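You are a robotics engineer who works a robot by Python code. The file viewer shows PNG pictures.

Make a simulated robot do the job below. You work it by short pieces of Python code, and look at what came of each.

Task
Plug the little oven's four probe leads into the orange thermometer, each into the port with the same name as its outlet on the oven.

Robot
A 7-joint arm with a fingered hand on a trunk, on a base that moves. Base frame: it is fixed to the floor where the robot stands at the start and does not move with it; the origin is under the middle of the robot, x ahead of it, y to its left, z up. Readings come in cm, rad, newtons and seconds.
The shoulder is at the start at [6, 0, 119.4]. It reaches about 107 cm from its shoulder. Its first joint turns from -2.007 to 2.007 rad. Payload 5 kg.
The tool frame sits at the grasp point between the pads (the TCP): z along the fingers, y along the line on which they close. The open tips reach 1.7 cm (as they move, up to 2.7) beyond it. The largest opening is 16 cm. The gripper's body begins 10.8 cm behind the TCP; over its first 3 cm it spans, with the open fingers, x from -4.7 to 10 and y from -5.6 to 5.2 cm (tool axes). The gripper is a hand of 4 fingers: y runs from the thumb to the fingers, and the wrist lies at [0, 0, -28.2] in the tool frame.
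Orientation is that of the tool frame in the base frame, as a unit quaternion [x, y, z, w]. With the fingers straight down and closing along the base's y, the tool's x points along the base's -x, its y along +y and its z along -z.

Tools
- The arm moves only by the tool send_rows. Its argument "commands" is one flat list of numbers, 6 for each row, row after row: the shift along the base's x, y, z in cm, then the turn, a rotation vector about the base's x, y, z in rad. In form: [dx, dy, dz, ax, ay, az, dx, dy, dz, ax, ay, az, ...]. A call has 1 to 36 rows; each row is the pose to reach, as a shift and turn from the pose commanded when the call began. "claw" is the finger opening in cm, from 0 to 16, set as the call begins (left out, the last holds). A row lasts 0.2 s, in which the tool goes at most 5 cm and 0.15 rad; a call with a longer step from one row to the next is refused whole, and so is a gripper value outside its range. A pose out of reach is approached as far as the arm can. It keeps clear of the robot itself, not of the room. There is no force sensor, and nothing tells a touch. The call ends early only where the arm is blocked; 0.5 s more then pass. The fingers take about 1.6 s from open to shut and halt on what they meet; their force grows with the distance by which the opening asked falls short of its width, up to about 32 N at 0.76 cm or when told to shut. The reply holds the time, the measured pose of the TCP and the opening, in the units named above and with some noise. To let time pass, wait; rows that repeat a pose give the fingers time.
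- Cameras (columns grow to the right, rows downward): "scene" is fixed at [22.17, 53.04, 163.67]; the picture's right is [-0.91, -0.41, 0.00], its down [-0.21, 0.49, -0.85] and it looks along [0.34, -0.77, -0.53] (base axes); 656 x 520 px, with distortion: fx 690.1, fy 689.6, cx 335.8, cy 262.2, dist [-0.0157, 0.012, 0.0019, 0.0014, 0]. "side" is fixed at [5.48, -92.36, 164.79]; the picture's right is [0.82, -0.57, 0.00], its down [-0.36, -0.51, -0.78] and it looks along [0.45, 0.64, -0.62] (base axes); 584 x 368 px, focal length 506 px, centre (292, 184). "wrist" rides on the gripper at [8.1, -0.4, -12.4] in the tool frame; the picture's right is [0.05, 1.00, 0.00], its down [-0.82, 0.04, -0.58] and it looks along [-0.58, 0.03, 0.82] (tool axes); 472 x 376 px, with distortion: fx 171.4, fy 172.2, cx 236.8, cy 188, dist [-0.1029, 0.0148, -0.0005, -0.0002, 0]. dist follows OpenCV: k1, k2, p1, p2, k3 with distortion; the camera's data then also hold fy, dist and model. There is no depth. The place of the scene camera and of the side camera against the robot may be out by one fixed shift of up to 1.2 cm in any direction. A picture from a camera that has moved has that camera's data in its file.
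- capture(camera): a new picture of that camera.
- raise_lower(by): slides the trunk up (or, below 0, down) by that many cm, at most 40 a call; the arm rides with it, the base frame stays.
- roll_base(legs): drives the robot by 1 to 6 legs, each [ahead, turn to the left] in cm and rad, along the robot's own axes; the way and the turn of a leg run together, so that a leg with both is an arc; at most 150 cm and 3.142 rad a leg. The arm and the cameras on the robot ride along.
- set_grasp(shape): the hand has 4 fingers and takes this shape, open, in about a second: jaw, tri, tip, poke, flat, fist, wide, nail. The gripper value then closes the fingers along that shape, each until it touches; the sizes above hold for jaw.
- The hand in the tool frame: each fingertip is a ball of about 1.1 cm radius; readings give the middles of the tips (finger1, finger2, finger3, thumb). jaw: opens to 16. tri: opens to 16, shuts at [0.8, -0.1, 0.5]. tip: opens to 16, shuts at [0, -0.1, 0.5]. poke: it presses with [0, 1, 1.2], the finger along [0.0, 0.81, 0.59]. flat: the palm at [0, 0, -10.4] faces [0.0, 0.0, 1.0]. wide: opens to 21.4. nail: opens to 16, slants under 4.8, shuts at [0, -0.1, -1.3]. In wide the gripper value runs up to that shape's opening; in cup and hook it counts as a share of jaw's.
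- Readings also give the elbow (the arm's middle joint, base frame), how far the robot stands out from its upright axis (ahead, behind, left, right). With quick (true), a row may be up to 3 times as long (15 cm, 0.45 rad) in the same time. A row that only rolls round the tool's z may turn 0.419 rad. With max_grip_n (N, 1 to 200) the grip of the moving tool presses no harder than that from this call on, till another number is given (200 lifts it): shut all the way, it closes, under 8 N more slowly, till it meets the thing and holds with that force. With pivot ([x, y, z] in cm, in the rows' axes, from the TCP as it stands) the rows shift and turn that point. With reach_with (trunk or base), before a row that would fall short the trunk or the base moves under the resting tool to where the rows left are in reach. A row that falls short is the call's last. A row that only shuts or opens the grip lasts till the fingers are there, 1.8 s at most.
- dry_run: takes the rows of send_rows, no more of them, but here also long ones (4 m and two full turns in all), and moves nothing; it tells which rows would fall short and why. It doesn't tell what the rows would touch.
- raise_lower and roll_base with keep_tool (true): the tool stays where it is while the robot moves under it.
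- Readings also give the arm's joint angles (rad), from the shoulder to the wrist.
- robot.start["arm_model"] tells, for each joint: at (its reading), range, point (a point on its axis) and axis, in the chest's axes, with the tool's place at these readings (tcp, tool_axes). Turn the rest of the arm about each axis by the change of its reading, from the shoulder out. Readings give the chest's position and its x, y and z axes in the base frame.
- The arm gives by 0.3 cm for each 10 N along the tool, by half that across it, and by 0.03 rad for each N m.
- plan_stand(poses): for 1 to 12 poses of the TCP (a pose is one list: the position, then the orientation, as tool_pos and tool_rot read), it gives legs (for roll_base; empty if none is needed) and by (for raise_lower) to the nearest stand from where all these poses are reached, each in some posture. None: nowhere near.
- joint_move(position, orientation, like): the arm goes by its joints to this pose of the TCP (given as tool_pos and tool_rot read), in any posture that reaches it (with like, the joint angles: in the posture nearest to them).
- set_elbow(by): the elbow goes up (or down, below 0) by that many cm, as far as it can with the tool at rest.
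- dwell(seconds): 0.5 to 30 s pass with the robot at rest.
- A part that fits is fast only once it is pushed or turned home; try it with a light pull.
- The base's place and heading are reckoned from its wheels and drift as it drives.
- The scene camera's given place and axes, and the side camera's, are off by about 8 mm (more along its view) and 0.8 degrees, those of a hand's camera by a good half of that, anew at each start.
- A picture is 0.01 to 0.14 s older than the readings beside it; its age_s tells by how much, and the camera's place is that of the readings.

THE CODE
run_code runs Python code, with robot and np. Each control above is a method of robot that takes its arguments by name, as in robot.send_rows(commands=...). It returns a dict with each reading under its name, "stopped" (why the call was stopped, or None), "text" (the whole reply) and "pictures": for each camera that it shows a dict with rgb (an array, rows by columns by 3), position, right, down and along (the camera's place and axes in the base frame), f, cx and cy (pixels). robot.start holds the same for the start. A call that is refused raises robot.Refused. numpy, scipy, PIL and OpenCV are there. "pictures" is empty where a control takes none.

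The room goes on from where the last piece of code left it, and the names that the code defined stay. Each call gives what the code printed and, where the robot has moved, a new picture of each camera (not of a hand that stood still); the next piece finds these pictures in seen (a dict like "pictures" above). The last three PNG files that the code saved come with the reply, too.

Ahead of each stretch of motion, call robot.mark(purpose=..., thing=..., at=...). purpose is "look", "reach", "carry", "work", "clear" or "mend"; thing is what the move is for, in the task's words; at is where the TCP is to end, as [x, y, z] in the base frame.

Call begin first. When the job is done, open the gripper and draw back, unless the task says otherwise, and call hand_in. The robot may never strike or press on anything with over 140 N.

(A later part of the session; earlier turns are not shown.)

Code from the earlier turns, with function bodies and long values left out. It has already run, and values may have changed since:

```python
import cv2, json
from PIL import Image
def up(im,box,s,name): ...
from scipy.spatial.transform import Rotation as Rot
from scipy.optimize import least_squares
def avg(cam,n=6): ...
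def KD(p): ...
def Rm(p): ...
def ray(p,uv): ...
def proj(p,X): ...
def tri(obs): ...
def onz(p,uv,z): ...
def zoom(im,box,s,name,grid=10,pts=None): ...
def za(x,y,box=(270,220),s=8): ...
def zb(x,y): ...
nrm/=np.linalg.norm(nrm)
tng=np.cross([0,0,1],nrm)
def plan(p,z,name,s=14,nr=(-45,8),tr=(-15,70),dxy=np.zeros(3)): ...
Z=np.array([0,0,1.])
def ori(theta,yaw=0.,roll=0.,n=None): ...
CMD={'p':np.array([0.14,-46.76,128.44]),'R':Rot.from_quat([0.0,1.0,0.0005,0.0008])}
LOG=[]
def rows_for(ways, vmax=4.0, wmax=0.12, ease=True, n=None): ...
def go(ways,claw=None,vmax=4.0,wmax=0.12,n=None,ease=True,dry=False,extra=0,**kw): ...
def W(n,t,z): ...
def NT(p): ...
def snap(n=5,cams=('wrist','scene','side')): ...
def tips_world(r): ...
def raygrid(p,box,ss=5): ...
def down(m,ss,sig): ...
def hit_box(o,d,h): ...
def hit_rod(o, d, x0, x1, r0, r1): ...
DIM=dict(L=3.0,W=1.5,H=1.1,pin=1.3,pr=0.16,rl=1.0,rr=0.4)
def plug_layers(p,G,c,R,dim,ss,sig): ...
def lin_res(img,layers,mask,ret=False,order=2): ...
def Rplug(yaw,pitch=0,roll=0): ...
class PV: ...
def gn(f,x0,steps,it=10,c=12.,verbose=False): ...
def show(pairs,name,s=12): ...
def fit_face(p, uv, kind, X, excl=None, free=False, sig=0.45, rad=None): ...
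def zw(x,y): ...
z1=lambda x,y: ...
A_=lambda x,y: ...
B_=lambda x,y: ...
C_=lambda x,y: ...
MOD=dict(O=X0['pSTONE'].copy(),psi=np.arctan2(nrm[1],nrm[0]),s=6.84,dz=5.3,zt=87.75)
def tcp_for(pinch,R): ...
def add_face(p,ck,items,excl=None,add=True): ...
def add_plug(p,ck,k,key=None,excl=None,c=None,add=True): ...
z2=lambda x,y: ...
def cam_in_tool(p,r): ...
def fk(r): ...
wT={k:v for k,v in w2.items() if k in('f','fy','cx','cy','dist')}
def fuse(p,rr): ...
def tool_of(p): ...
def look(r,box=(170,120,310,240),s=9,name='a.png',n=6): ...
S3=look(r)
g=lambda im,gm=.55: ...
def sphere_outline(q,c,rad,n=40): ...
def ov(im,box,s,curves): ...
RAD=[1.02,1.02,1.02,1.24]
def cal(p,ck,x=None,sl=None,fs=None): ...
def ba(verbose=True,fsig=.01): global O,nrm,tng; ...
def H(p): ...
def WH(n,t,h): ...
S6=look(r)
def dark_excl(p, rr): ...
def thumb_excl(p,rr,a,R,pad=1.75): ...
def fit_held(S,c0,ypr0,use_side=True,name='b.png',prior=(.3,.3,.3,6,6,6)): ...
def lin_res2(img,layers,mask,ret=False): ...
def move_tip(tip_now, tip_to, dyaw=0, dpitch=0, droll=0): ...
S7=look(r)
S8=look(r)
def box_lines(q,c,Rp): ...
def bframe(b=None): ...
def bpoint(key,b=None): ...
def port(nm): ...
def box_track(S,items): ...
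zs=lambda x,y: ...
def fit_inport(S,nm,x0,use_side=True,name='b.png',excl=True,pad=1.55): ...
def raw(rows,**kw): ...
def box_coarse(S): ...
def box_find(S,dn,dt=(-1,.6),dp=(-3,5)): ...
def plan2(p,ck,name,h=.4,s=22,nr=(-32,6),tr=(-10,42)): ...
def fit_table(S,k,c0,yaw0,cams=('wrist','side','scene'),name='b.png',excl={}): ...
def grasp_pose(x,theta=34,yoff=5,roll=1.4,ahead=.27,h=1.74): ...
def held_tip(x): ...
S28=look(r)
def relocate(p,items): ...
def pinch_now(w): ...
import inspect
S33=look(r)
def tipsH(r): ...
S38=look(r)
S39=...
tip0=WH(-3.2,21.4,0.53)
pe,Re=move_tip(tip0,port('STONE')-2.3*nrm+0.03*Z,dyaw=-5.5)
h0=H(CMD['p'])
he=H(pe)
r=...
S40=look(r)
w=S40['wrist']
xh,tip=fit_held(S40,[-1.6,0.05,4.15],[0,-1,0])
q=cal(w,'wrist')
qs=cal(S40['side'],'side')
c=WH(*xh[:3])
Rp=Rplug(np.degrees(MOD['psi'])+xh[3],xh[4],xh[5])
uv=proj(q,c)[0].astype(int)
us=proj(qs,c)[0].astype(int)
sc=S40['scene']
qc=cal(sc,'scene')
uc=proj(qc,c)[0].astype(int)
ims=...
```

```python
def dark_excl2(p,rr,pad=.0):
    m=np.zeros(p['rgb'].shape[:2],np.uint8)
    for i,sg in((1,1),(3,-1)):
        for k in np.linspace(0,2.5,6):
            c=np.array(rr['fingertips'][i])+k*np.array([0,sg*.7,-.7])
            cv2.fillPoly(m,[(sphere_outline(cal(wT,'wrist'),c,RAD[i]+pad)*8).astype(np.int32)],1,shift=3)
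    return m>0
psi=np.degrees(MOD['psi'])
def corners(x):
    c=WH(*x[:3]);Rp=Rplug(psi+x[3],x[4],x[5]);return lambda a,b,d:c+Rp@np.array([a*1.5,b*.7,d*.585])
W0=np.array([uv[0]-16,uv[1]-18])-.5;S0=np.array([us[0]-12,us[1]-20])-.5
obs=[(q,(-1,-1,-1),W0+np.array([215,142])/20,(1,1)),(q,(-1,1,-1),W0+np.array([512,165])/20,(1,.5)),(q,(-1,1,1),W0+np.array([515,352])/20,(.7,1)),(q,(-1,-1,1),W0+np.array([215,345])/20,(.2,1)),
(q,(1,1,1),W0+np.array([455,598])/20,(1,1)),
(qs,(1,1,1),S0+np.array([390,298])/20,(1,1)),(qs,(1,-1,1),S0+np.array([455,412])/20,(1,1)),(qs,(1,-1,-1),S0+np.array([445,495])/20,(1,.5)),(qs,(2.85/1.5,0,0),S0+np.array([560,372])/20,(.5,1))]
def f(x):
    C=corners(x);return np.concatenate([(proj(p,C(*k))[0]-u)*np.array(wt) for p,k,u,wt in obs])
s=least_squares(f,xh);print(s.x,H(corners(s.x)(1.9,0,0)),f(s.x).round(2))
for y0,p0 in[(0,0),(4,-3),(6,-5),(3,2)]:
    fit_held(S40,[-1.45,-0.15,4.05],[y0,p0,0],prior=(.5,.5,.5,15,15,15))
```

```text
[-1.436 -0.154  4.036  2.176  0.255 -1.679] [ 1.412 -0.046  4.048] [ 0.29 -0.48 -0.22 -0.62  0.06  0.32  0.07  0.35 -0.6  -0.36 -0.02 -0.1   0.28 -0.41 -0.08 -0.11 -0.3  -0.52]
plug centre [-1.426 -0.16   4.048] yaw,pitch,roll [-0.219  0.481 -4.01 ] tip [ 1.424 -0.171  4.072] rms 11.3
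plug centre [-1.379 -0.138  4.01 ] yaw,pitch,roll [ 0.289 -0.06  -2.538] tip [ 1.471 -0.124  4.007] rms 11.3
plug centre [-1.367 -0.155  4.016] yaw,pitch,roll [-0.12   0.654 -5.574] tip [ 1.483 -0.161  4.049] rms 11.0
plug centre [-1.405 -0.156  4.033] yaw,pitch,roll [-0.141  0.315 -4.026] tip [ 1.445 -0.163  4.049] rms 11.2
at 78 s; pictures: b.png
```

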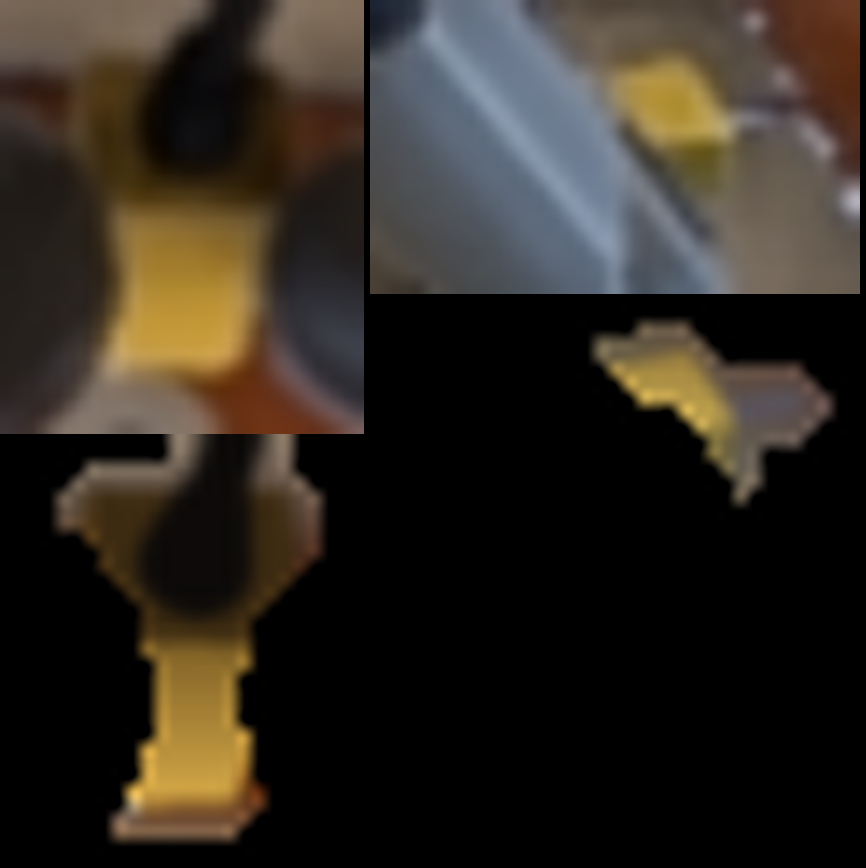

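```python
def fit_held3(S,x0,nm,name='b.png',pad=.04,tp=1.45,prior=(.4,.4,.4,10,10,5),verbose=True):
    w=S['wrist'];rr=w['rd'];a,R=tool_of(w);q=cal(w,'wrist');qs=cal(S['side'],'side');mid,nb,tb=bframe()
    psi=np.degrees(MOD['psi'])
    def pose(x): return WH(*x[:3]),Rplug(psi+x[3],x[4],x[5])
    x0=np.array(x0,float);x=x0.copy()
    for rep in range(2):
        c,Rp=pose(x)
        m=dark_excl2(w,rr,pad).astype(np.uint8)
        for k in (1.9,2.3,2.7,3.1,3.5): cv2.fillPoly(m,[(sphere_outline(q,c-Rp[:,0]*k+0.08*tng,.47)*8).astype(np.int32)],1,shift=3)
        pvs=[PV(q,c,Rp,sig=.5,excl=m>0,grow=2.2),PV(qs,c,Rp,sig=.45,excl=thumb_excl(qs,rr,a,R,tp),grow=2)]
        def LL(pv,c,Rp):
            L=plug_layers(pv.p,pv.G,c,Rp,DIM,pv.ss,pv.sig)
            G=pv.G@Rm(pv.p);o=pv.p['position'];P=port(nm);Q=o+G*(((P-o)@nb)/(G@nb))[...,None]-P
            free=np.clip(1-np.sum(L,0),0,1)
            ring=down(np.linalg.norm(Q,axis=-1)<.92,pv.ss,pv.sig)*free
            tab=down(Q[...,2]<-4.19,pv.ss,pv.sig)*free
            return L+[ring,tab]
        def f(x):
            c,Rp=pose(x)
            return np.r_[np.concatenate([lin_res2(pv.img,LL(pv,c,Rp),pv.mask) for pv in pvs]),(x-x0)/np.array(prior)*8]
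        x,e=gn(f,x,[.03,.03,.03,1,1,1.5],it=8)
    c,Rp=pose(x);tip=c+Rp[:,0]*(DIM['L']/2+DIM['pin'])
    print('plug centre',x[:3],'yaw,pitch,roll',x[3:],'tip',H(tip),'rms',round(e,1))
    show([(pv.img,lin_res2(pv.img,LL(pv,c,Rp),pv.mask,True)*pv.mask[...,None]) for pv in pvs],name,14)
    return x,tip
for y0,p0 in[(0,0),(5,-3),(2,0)]:
    xh,tip=fit_held3(S40,[-1.43,-0.15,4.04,y0,p0,0],'STONE')
```

```text
plug centre [-1.429 -0.173  4.037] yaw,pitch,roll [ 0.25  -0.565 -2.42 ] tip [ 1.421 -0.161  4.009] rms 10.0
plug centre [-1.422 -0.214  4.037] yaw,pitch,roll [ 3.501 -0.736 -0.971] tip [ 1.422 -0.04   4.   ] rms 10.5
plug centre [-1.408 -0.178  4.027] yaw,pitch,roll [ 1.38  -0.607 -1.44 ] tip [ 1.441 -0.11   3.997] rms 10.1
at 78 s; pictures: b.png
```

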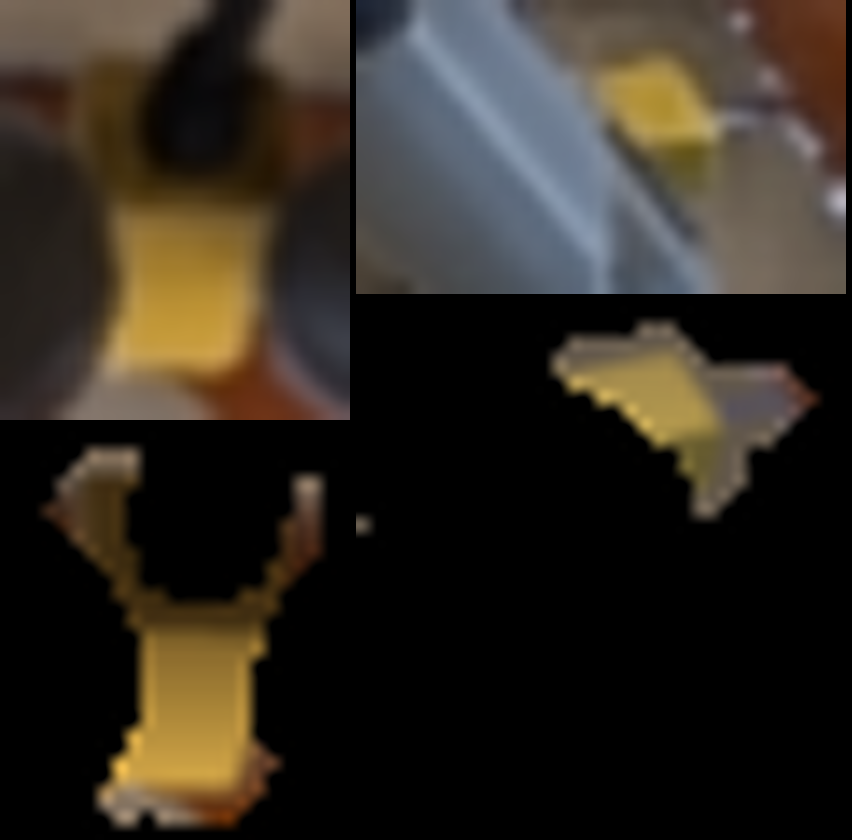

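```python
tip=WH(1.425,-0.09,4.02)
p1,R1=move_tip(tip,port('STONE')-0.35*nrm+0.02*Z,dyaw=-1.2,dpitch=0.3)
robot.mark(purpose='carry',thing='STONE probe plug: pin into the STONE port',at=[float(v) for v in p1+0.9*nrm])
r=go([(p1,R1)],n=3,extra=1)
S41=look(r);w=S41['wrist'];relocate(w,['d4'])
for y0,p0 in[(0,0),(2,0)]:
    xh,tip=fit_held3(S41,[0.19,0.06,4.2,y0,p0,-1],'STONE')
def both(S,xh,name='c.png'):
    w=S['wrist'];q=cal(w,'wrist');qs=cal(S['side'],'side');c=WH(*xh[:3]);Rp=Rplug(np.degrees(MOD['psi'])+xh[3],xh[4],xh[5])
    uv=proj(q,c)[0].astype(int);us=proj(qs,c)[0].astype(int)
    Image.fromarray(np.vstack([np.hstack([ov(g(w['rgb']),(uv[0]-18,uv[1]-16,uv[0]+18,uv[1]+20),16,box_lines(q,c,Rp)*k),ov(g(S['side']['rgb'],.8),(us[0]-14,us[1]-18,us[0]+22,us[1]+18),16,box_lines(qs,c,Rp)*k)]) for k in(0,1)])).save(name)
both(S41,xh)
```

```text
rows 4 t 79.6 stopped None pos [58.22, -53.01, 93.72] err(n,t,z) [ 0.005 -0.127 -0.045] rot err [-0.005  0.003 -0.001] open 0.01 tips [[2.99, 12.36, -1.41], [0.02, 0.77, 0.6], [-3.06, 12.3, -1.36], [0.01, -1.29, 0.42]]
res [-0.016  0.009] tcp [-1.571  0.195  5.561] cmd [-1.605  0.286  5.596] tips [array([-5.542, 12.354,  5.267]), array([-1.296,  0.991,  5.067]), array([-0.514, 12.523,  8.629]), array([-1.27 , -1.073,  5.185])]
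plug centre [-0.397 -0.038  4.522] yaw,pitch,roll [-14.618  26.126 -22.127] tip [ 2.079 -0.683  5.777] rms 9.8
plug centre [-0.514 -0.115  4.699] yaw,pitch,roll [-5.675  9.194 -5.12 ] tip [ 2.285 -0.393  5.155] rms 9.8
at 80 s; pictures: scene, wrist, side, a.png, b.png, c.png
```

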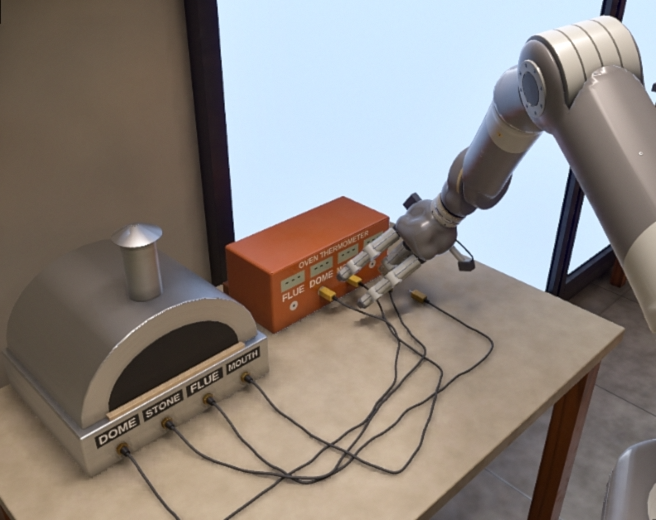

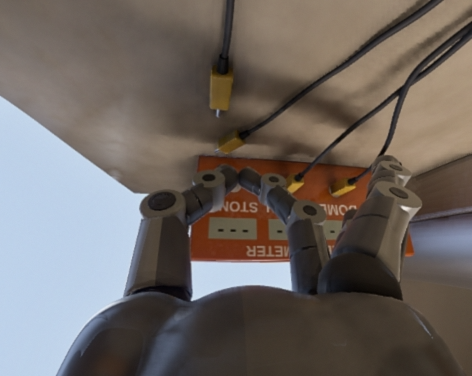

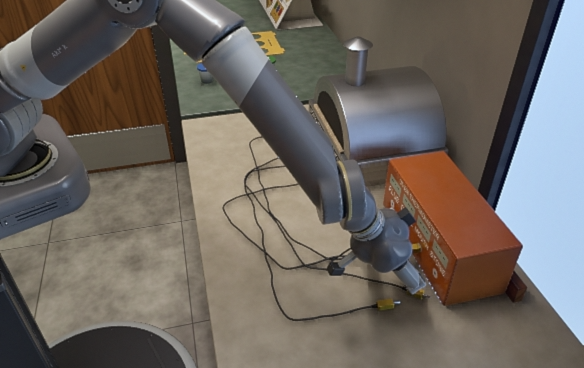

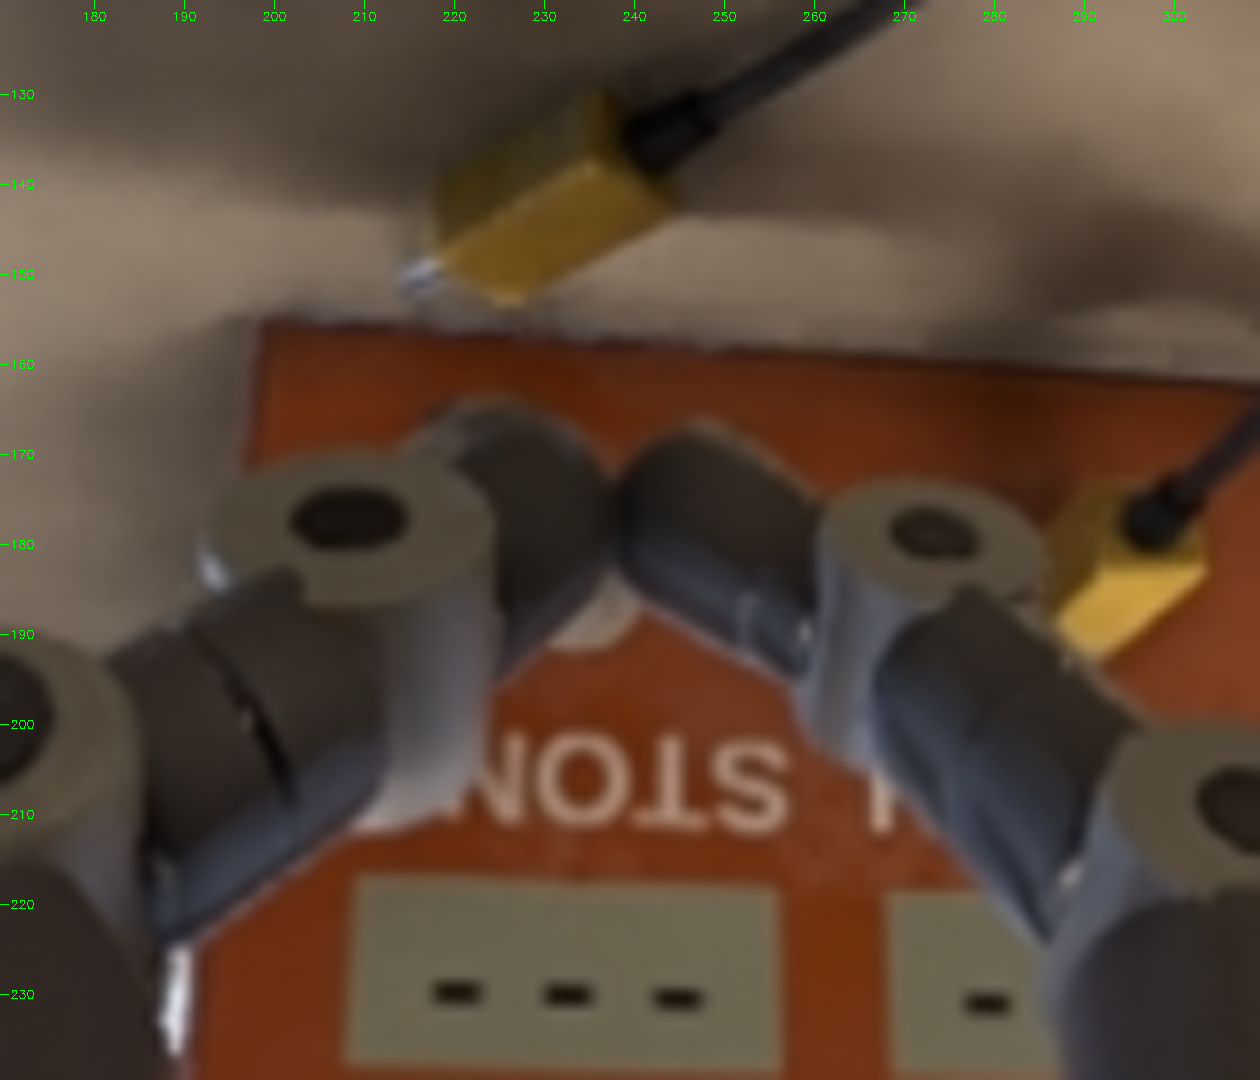

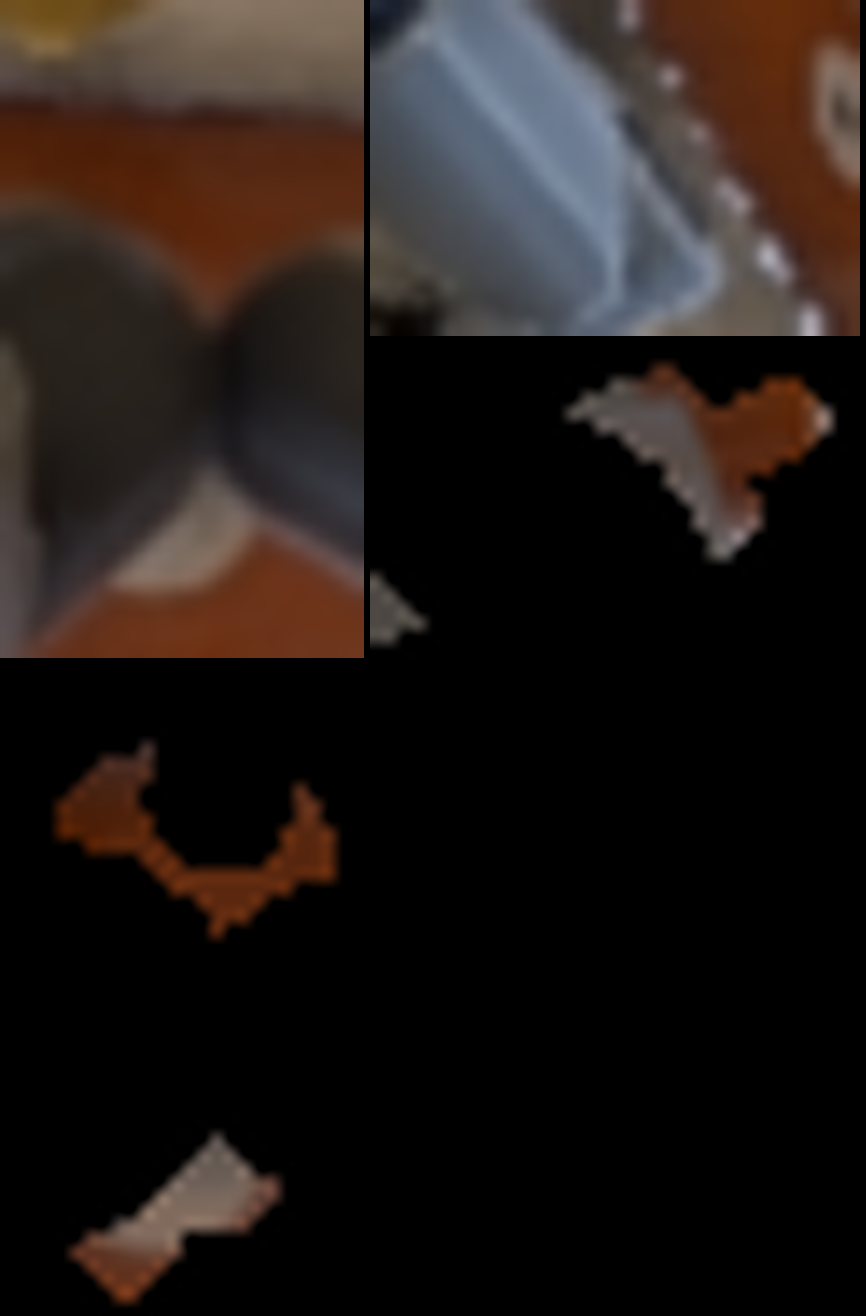

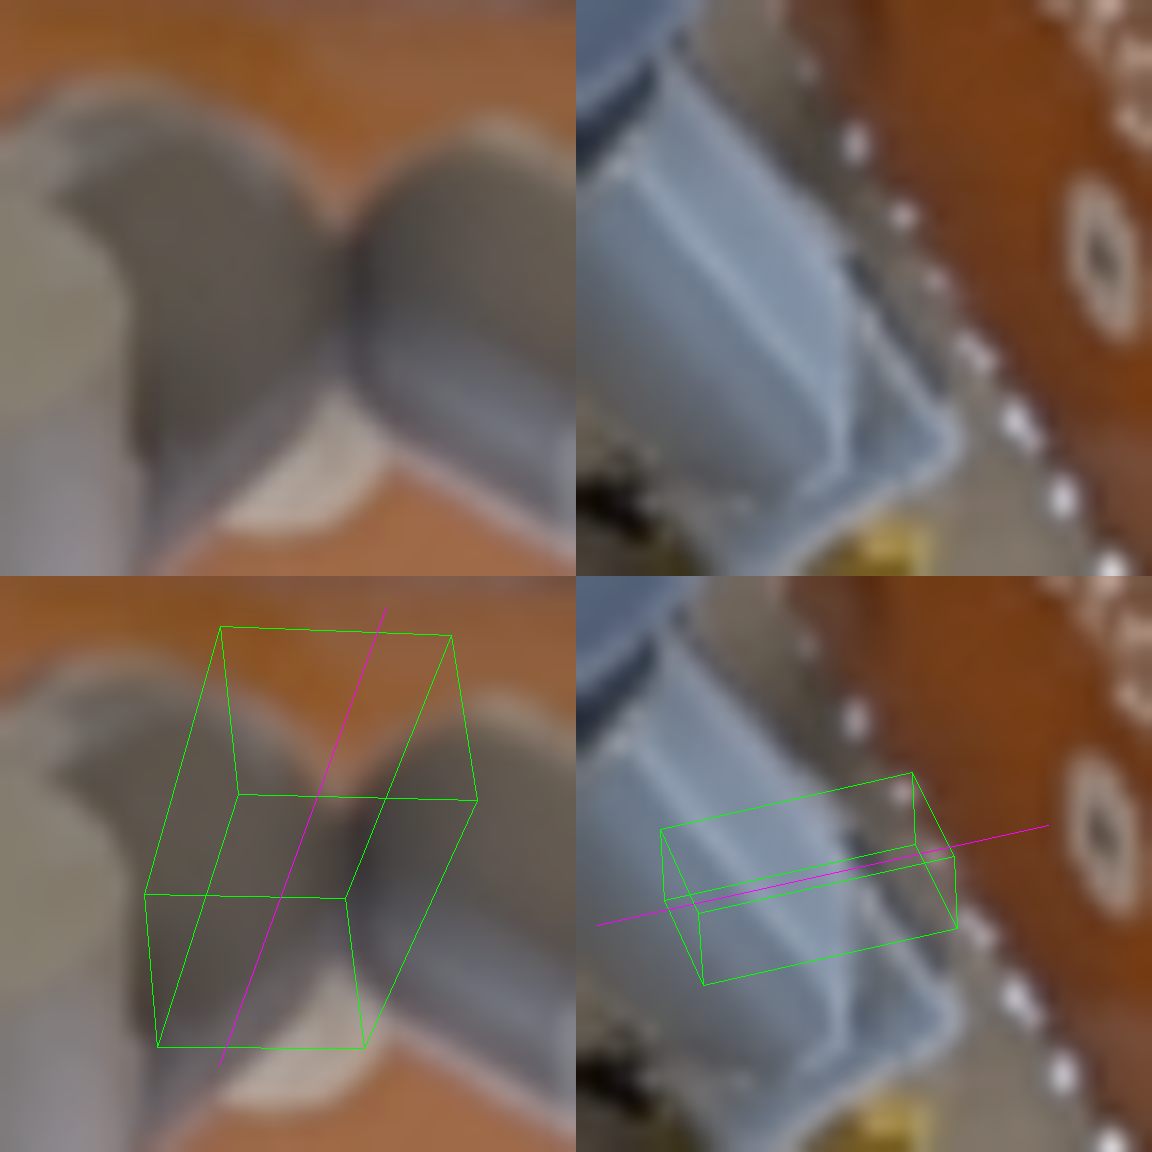

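```python
print(RAD)
for L in LOG[:22]:
    R=Rot.from_quat(L['tool_rot']).as_matrix()
    print(L['time_s'],H(np.array(L['tool_pos'])),'th',round(np.degrees(np.arccos(-R[2,2])),1),L['opening'],L['fingertips'][1],L['fingertips'][3])
xA=fit_table(S41,'A',(-0.4,-0.5),-30,cams=('wrist',),name='b.png',excl={'wrist':dark_excl(w,w['rd'])})
xD=fit_table(S41,'D',(-7.02,-1.92),-3.5,cams=('wrist','side','scene'),name='c.png')
plan2(S41['wrist'],'wrist','d.png',h=0.3,nr=(-14,6),tr=(-10,20),s=36)
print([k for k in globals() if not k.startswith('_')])
```

```text
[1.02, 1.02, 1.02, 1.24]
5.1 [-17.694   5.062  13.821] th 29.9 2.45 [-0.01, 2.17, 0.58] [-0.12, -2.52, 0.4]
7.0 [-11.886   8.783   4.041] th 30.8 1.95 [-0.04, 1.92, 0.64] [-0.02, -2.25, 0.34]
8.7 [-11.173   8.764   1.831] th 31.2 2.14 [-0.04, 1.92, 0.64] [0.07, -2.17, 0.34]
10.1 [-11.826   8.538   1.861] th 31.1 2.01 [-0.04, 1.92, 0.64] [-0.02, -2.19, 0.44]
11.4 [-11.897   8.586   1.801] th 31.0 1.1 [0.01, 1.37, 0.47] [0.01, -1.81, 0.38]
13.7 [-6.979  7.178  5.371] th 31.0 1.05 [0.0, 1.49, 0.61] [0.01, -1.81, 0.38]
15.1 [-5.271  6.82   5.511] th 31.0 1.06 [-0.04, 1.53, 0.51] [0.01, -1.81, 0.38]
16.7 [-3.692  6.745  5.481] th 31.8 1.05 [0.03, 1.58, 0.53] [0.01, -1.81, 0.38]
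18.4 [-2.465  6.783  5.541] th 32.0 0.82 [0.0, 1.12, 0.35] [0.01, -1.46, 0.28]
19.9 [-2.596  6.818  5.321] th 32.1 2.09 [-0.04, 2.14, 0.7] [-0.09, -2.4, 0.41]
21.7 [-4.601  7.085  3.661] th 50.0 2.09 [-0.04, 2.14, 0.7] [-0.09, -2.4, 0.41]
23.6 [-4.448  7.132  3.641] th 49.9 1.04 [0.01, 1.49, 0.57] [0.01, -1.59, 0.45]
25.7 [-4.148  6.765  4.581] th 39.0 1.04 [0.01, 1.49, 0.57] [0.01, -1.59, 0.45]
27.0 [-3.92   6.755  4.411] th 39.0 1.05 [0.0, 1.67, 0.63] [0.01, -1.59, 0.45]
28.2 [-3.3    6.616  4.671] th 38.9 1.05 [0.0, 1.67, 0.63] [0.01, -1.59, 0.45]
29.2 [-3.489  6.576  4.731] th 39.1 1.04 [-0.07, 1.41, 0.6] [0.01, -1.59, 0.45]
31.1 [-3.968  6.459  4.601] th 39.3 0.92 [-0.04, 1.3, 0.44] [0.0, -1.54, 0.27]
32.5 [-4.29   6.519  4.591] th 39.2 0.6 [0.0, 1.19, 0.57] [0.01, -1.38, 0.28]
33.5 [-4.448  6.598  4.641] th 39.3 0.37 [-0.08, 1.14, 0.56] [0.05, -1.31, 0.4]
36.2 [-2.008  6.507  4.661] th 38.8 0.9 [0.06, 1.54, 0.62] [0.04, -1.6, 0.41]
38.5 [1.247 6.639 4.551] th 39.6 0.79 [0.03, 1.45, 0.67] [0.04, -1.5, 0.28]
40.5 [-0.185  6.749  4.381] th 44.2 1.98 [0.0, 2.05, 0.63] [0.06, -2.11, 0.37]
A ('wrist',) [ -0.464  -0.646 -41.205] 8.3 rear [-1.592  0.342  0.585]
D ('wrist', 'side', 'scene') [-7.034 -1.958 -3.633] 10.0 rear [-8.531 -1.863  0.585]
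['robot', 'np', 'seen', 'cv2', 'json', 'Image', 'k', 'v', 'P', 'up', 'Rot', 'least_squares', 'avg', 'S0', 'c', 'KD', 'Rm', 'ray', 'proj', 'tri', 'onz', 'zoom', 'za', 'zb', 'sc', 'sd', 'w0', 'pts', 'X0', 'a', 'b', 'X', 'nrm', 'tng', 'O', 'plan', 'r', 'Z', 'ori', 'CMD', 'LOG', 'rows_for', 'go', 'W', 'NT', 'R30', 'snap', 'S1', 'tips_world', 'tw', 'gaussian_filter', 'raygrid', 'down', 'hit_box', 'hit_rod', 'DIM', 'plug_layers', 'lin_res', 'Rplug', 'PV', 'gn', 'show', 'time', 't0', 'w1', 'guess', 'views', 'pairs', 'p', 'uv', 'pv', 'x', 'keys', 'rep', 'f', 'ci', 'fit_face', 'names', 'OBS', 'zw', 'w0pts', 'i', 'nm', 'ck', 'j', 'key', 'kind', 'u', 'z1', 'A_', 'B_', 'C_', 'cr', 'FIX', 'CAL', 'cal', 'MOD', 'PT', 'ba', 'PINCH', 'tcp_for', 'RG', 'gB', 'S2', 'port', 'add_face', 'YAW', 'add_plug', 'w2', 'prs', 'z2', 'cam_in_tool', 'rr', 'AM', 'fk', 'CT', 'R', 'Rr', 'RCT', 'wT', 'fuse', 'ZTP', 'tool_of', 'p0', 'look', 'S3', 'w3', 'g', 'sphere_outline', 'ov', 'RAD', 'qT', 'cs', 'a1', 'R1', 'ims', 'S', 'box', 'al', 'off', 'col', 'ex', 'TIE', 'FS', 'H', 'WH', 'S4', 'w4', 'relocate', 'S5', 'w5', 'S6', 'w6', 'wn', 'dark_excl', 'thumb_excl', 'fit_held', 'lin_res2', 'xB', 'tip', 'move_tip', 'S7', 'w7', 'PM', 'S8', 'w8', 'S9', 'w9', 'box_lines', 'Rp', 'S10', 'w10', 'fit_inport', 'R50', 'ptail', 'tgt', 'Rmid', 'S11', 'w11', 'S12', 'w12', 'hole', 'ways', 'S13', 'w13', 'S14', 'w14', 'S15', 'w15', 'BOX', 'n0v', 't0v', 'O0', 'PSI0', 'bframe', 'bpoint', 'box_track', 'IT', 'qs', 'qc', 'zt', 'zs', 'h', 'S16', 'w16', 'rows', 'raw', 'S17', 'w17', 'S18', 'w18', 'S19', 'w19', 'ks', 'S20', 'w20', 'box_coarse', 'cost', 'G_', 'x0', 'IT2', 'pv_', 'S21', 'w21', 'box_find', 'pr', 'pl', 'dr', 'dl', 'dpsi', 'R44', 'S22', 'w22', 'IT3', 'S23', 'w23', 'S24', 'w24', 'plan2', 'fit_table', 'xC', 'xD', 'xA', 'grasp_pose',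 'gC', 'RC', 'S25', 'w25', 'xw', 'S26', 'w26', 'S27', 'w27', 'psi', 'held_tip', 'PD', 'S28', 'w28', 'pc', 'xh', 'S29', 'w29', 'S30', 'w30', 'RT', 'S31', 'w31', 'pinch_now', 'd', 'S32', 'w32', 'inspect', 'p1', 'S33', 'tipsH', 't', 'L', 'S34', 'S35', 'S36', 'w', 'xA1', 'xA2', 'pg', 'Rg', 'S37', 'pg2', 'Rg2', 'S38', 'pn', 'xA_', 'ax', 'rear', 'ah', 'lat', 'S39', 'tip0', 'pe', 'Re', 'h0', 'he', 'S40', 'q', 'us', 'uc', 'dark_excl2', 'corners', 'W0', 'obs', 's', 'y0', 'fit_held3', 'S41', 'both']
at 80 s; pictures: b.png, c.png, d.png
```

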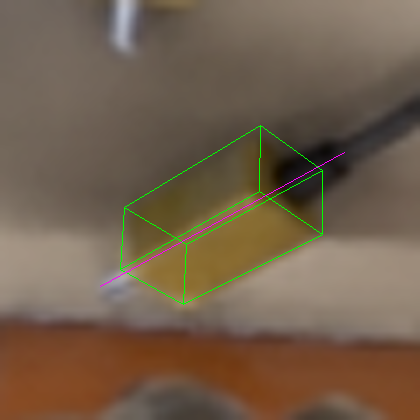

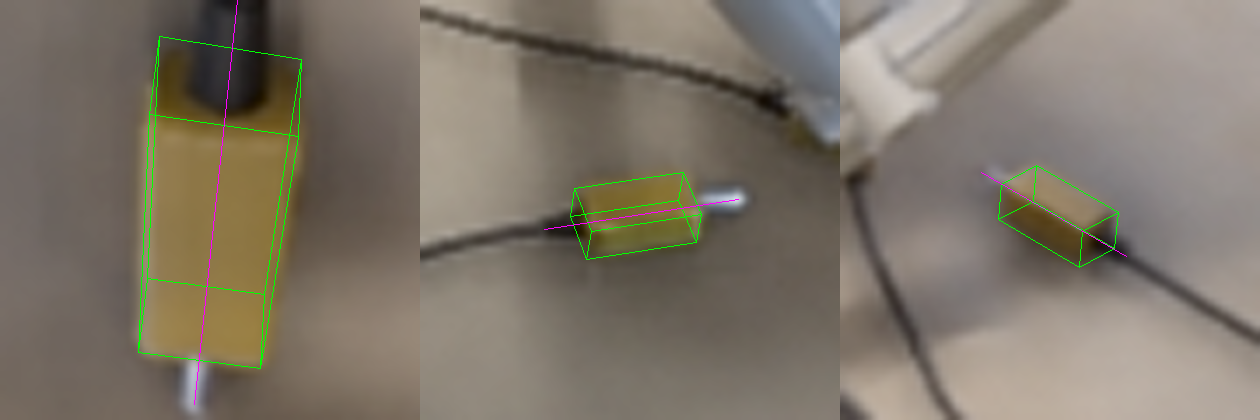

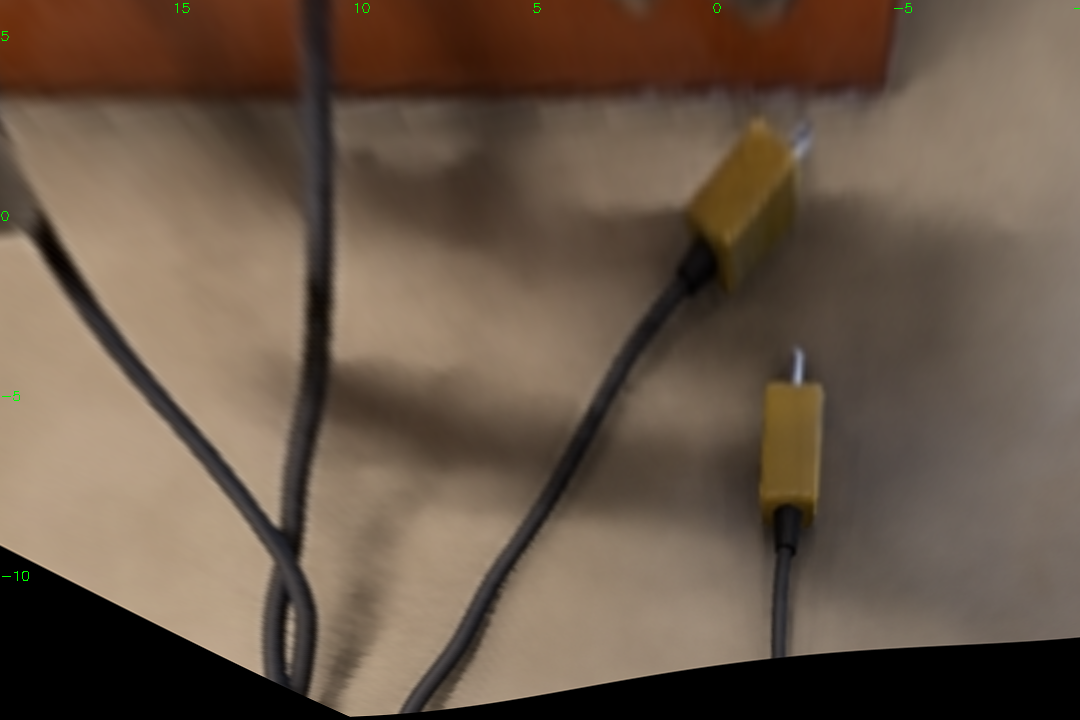

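```python
for L in LOG[2:10]: print(L['time_s'],L['opening'],L['fingertips'])
qT=cal(wT,'wrist')
ims=[]
for S in (S3,S6,S7,S38,S40,S41):
    w_=S['wrist'];rr=w_.get('rd')
    cs=[(np.vstack([o:=sphere_outline(qT,np.array(rr['fingertips'][i]),RAD[i]),o[:1]]),(0,255,0)) for i in (1,3)] if rr else []
    ims.append(ov(g(w_['rgb'],.5),(195,152,285,202),9,cs))
Image.fromarray(np.vstack([np.hstack(ims[i:i+2]) for i in (0,2,4)])).save('a.png')
ims=[]
for S in (S38,S39,S40,S41):
    a,R=tool_of(S['wrist']);rr=S['wrist']['rd'];qs=cal(S['side'],'side');u=proj(qs,a)[0].astype(int)
    cs=[(np.vstack([o:=sphere_outline(qs,a+R@np.array(rr['fingertips'][i]),RAD[i]),o[:1]]),(0,255,0)) for i in (1,3)]
    ims.append(ov(g(S['side']['rgb'],.7),(u[0]-22,u[1]-22,u[0]+22,u[1]+22),12,cs))
Image.fromarray(np.vstack([np.hstack(ims[i:i+2]) for i in (0,2)])).save('b.png')
print(robot.start['text'][:3000])
```

```text
8.7 2.14 [[2.97, 12.52, -1.51], [-0.04, 1.92, 0.64], [-3.02, 12.5, -1.51], [0.07, -2.17, 0.34]]
10.1 2.01 [[2.97, 12.52, -1.51], [-0.04, 1.92, 0.64], [-3.02, 12.5, -1.51], [-0.02, -2.19, 0.44]]
11.4 1.1 [[2.99, 11.73, -0.81], [0.01, 1.37, 0.47], [-2.97, 11.43, -0.64], [0.01, -1.81, 0.38]]
13.7 1.05 [[2.95, 9.56, 0.52], [0.0, 1.49, 0.61], [-2.94, 9.43, 0.5], [0.01, -1.81, 0.38]]
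15.1 1.06 [[2.98, 11.02, -0.4], [-0.04, 1.53, 0.51], [-2.98, 10.89, -0.34], [0.01, -1.81, 0.38]]
16.7 1.05 [[2.98, 11.02, -0.4], [0.03, 1.58, 0.53], [-2.98, 10.89, -0.34], [0.01, -1.81, 0.38]]
18.4 0.82 [[3.04, 10.89, -0.28], [0.0, 1.12, 0.35], [-3.07, 10.98, -0.28], [0.01, -1.46, 0.28]]
19.9 2.09 [[2.93, 12.38, -1.39], [-0.04, 2.14, 0.7], [-3.02, 12.2, -1.2], [-0.09, -2.4, 0.41]]
time_s: 0.0
tool_pos: [0.14, -46.75, 128.44]
tool_rot: [0.0, 1.0, 0.001, 0.001]
opening: 16.01
shape: jaw
fingertips: [[2.99, 9.05, 0.67], [0.0, 9.02, 0.65], [-2.91, 9.03, 0.62], [0.02, -9.19, 0.36]]
joint angles: [1.072, 0.122, -0.688, 1.599, -0.457, 1.744, 2.409]
elbow: [7.41, -7.93, 157.41]
trunk travel left (down, up): [-80.3, 18.7]
robot x, y, heading: [-0.02, 0.13, 0.001]
stands out: [30.2, 30.2, 34.5, 57.6]
chest position: [-0.01, -0.01, 119.4]
chest axes: [[1.0, 0.0, 0.0], [0.0, 1.0, 0.0001], [0.0, -0.0001, 1.0]]
at 80 s; pictures: a.png, b.png
```

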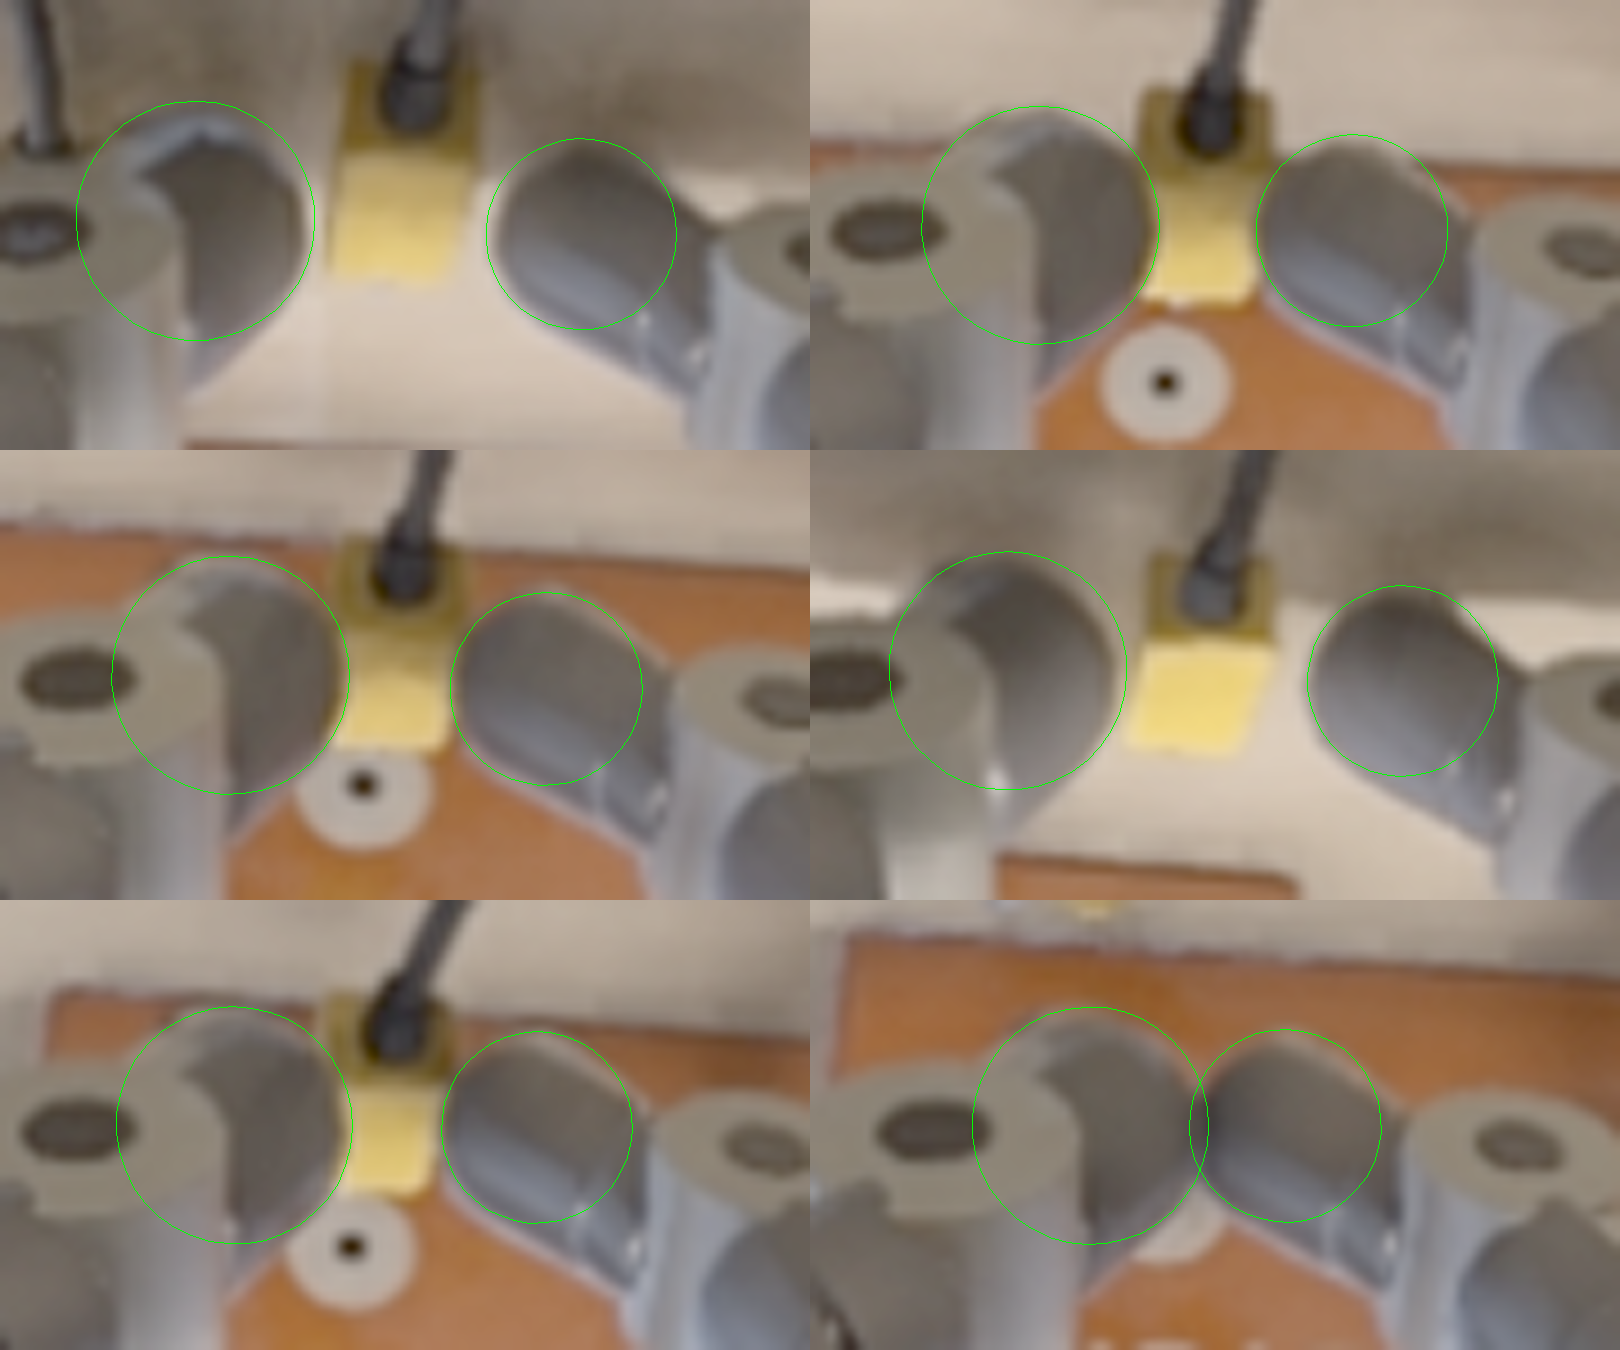

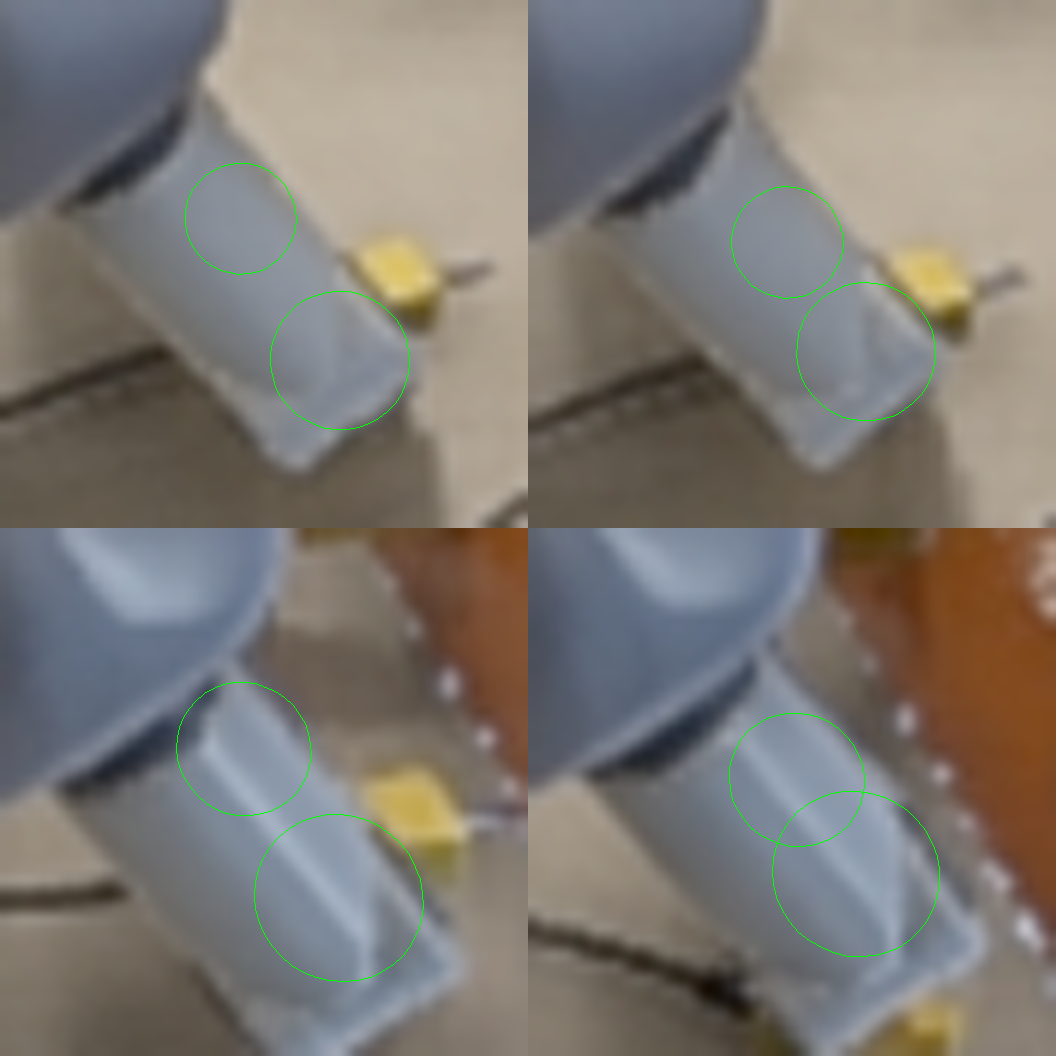

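```python
def rel(S,x):
    a,R=tool_of(S['wrist']);rr=S['wrist']['rd'];c=WH(*x[:3]);Rp=Rplug(np.degrees(MOD['psi'])+x[3],x[4],x[5])
    for i in (1,3):
        b=Rp.T@(a+R@np.array([0,rr['fingertips'][i][1],[0,.6,0,.42][i]])-c);print('  ball',i,'ahead of rear',round(b[0]+1.5,2),'lat',round(b[1],2),'above top',round(b[2]-.585,2))
for nm_,S in (('S6',S6),('S7',S7),('S8',S8),('S28',S28),('S40',S40)):
    a,R=tool_of(S['wrist']);pn=H(a+R@np.array([0,0,.5]));print(nm_,S['wrist']['rd']['time_s'],S['wrist']['rd']['opening'],pn)
    x_,t_=fit_held(S,[pn[0]+1.1,pn[1]-.1,pn[2]-.85],[0,0,0]);rel(S,x_)
a,R=tool_of(S33['wrist']);print('DOME regrip');rel(S33,[0.82,13.787,4.163,-1.2,.8,1.4])
```

```text
S6 13.7 1.05 [-6.709  7.086  4.993]
plug centre [-5.715  6.968  4.112] yaw,pitch,roll [-1.593  0.353 -3.118] tip [-2.866  6.889  4.13 ] rms 7.8
  ball 1 ahead of rear 0.52 lat 1.54 above top 0.32
  ball 3 ahead of rear 0.52 lat -1.77 above top 0.25
S7 15.1 1.06 [-4.988  6.845  5.048]
plug centre [-4.082  6.797  4.191] yaw,pitch,roll [ 0.6   -0.891 -1.955] tip [-1.232  6.826  4.147] rms 9.8
  ball 1 ahead of rear 0.58 lat 1.56 above top 0.25
  ball 3 ahead of rear 0.6 lat -1.78 above top 0.24
S8 16.7 1.05 [-3.489  6.766  4.954]
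plug centre [-2.711  6.746  4.141] yaw,pitch,roll [1.712 1.115 2.831] tip [0.137 6.831 4.196] rms 8.6
  ball 1 ahead of rear 0.72 lat 1.66 above top 0.1
  ball 3 ahead of rear 0.77 lat -1.72 above top 0.37
S28 53.9 0.72 [-3.021 13.724  4.951]
plug centre [-1.766 13.697  4.039] yaw,pitch,roll [ 0.362  0.464 -3.602] tip [ 1.084 13.715  4.062] rms 9.6
  ball 1 ahead of rear 0.22 lat 1.44 above top 0.38
  ball 3 ahead of rear 0.31 lat -1.7 above top 0.26
S40 77.8 0.71 [-2.691 -0.037  4.979]
plug centre [-1.371 -0.139  4.015] yaw,pitch,roll [-0.229  0.23  -3.107] tip [ 1.479 -0.15   4.026] rms 11.3
  ball 1 ahead of rear 0.12 lat 1.49 above top 0.42
  ball 3 ahead of rear 0.28 lat -1.72 above top 0.32
DOME regrip
  ball 1 ahead of rear -0.09 lat 1.5 above top -0.58
  ball 3 ahead of rear 0.18 lat -1.77 above top -0.65
at 80 s; pictures: b.png
```

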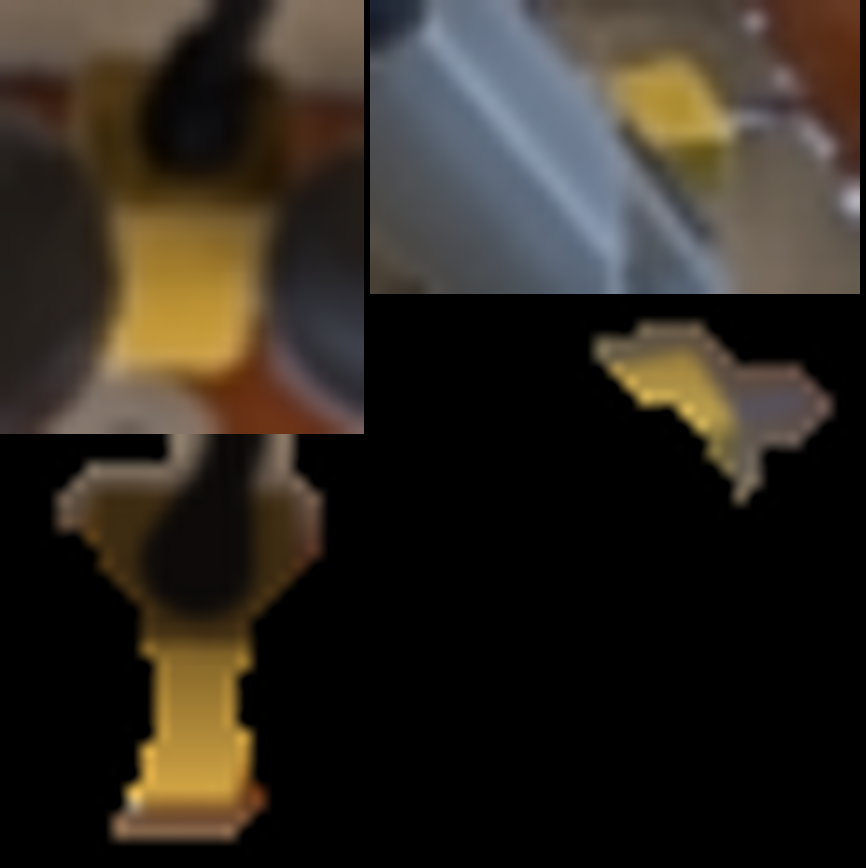

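```python
def sim2d(c0,yaw0,n0,t0,psih,mu,op0=3.8,F=6.,klead=.3):
    # quasi-static 2D pinch of the plug on the table (stick-slip springs)
    q=np.array([c0[0],c0[1],np.radians(yaw0)]);u=np.array([-np.sin(np.radians(psih)),np.cos(np.radians(psih))]);fw=np.array([u[1],-u[0]])
    rs=[.99,1.2];off=[.03,-.03];op=op0;k=60.;ts=[0.,0.];dt=1.;P=np.array([n0,t0])
    for it in range(30000):
        Rr=np.array([[np.cos(q[2]),-np.sin(q[2])],[np.sin(q[2]),np.cos(q[2])]]);Ft=np.zeros(3);Ns=[];info=[]
        for i,sg in enumerate((1,-1)):
            b=P+sg*u*(op/2+rs[i])+off[i]*fw;l=Rr.T@(b-q[:2]);cp=np.clip(l,[-1.5,-.7],[1.5,.7]);d=l-cp;dist=np.linalg.norm(d)+1e-9
            pen=rs[i]-dist;N=max(pen,0)*k;Ns.append(N);nn=Rr@(d/dist);tt=np.array([-nn[1],nn[0]]);rv=Rr@cp
            ts[i]=np.clip(ts[i],-mu*N/k,mu*N/k);f=-nn*N+tt*ts[i]*k
            Ft+=np.r_[f,rv[0]*f[1]-rv[1]*f[0]];info.append((tt,rv,sg,cp))
        Ft[2]+=-klead*(q[2]-np.radians(yaw0))
        dq=Ft*np.array([.002,.002,.0012]);dop=-.0008*np.clip(F-np.mean(Ns),-1,1)
        for i,(tt,rv,sg,cp) in enumerate(info):
            vp=dq[:2]+dq[2]*np.array([-rv[1],rv[0]]);ts[i]+=(sg*u*dop/2-vp)@tt
        q+=dq;op+=dop
        if it>3000 and abs(dop)<1e-7 and np.abs(dq).max()<1e-6: break
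    return np.r_[q[:2],np.degrees(q[2]),op,info[0][3][0]+1.5,info[1][3][0]+1.5].round(2)
for psih in (0,-4):
  for mu in (.6,1.):
    for n0 in (-1.0,-.75,-.5):
        print(psih,mu,n0,sim2d(xA[:2],xA[2],n0,-.6,psih,mu))
```

```text
0 0.6 -1.0 [  0.08  -0.91 -16.11   1.32   0.     0.86]
0 0.6 -0.75 [ -0.45  -0.68 -14.97   1.3    0.8    1.64]
0 0.6 -0.5 [ -0.46  -0.61 -14.94   1.3    1.06   1.91]
0 1.0 -1.0 [ -0.15  -0.99 -26.48   1.54   0.     1.41]
0 1.0 -0.75 [ -0.34  -0.76 -22.47   1.45   0.44   1.77]
0 1.0 -0.5 [ -0.47  -0.6  -22.42   1.45   0.84   2.18]
-4 0.6 -1.0 [ -0.33  -0.83 -19.03   1.3    0.39   1.24]
-4 0.6 -0.75 [ -0.48  -0.69 -18.88   1.3    0.83   1.67]
-4 0.6 -0.5 [ -0.46  -0.61 -18.85   1.3    1.07   1.9 ]
-4 1.0 -1.0 [ -0.23  -1.   -28.25   1.5    0.     1.41]
-4 1.0 -0.75 [ -0.45  -0.74 -26.34   1.45   0.54   1.87]
-4 1.0 -0.5 [ -0.47  -0.61 -26.3    1.45   0.84   2.17]
at 80 s; pictures: none, as the robot has not moved
```

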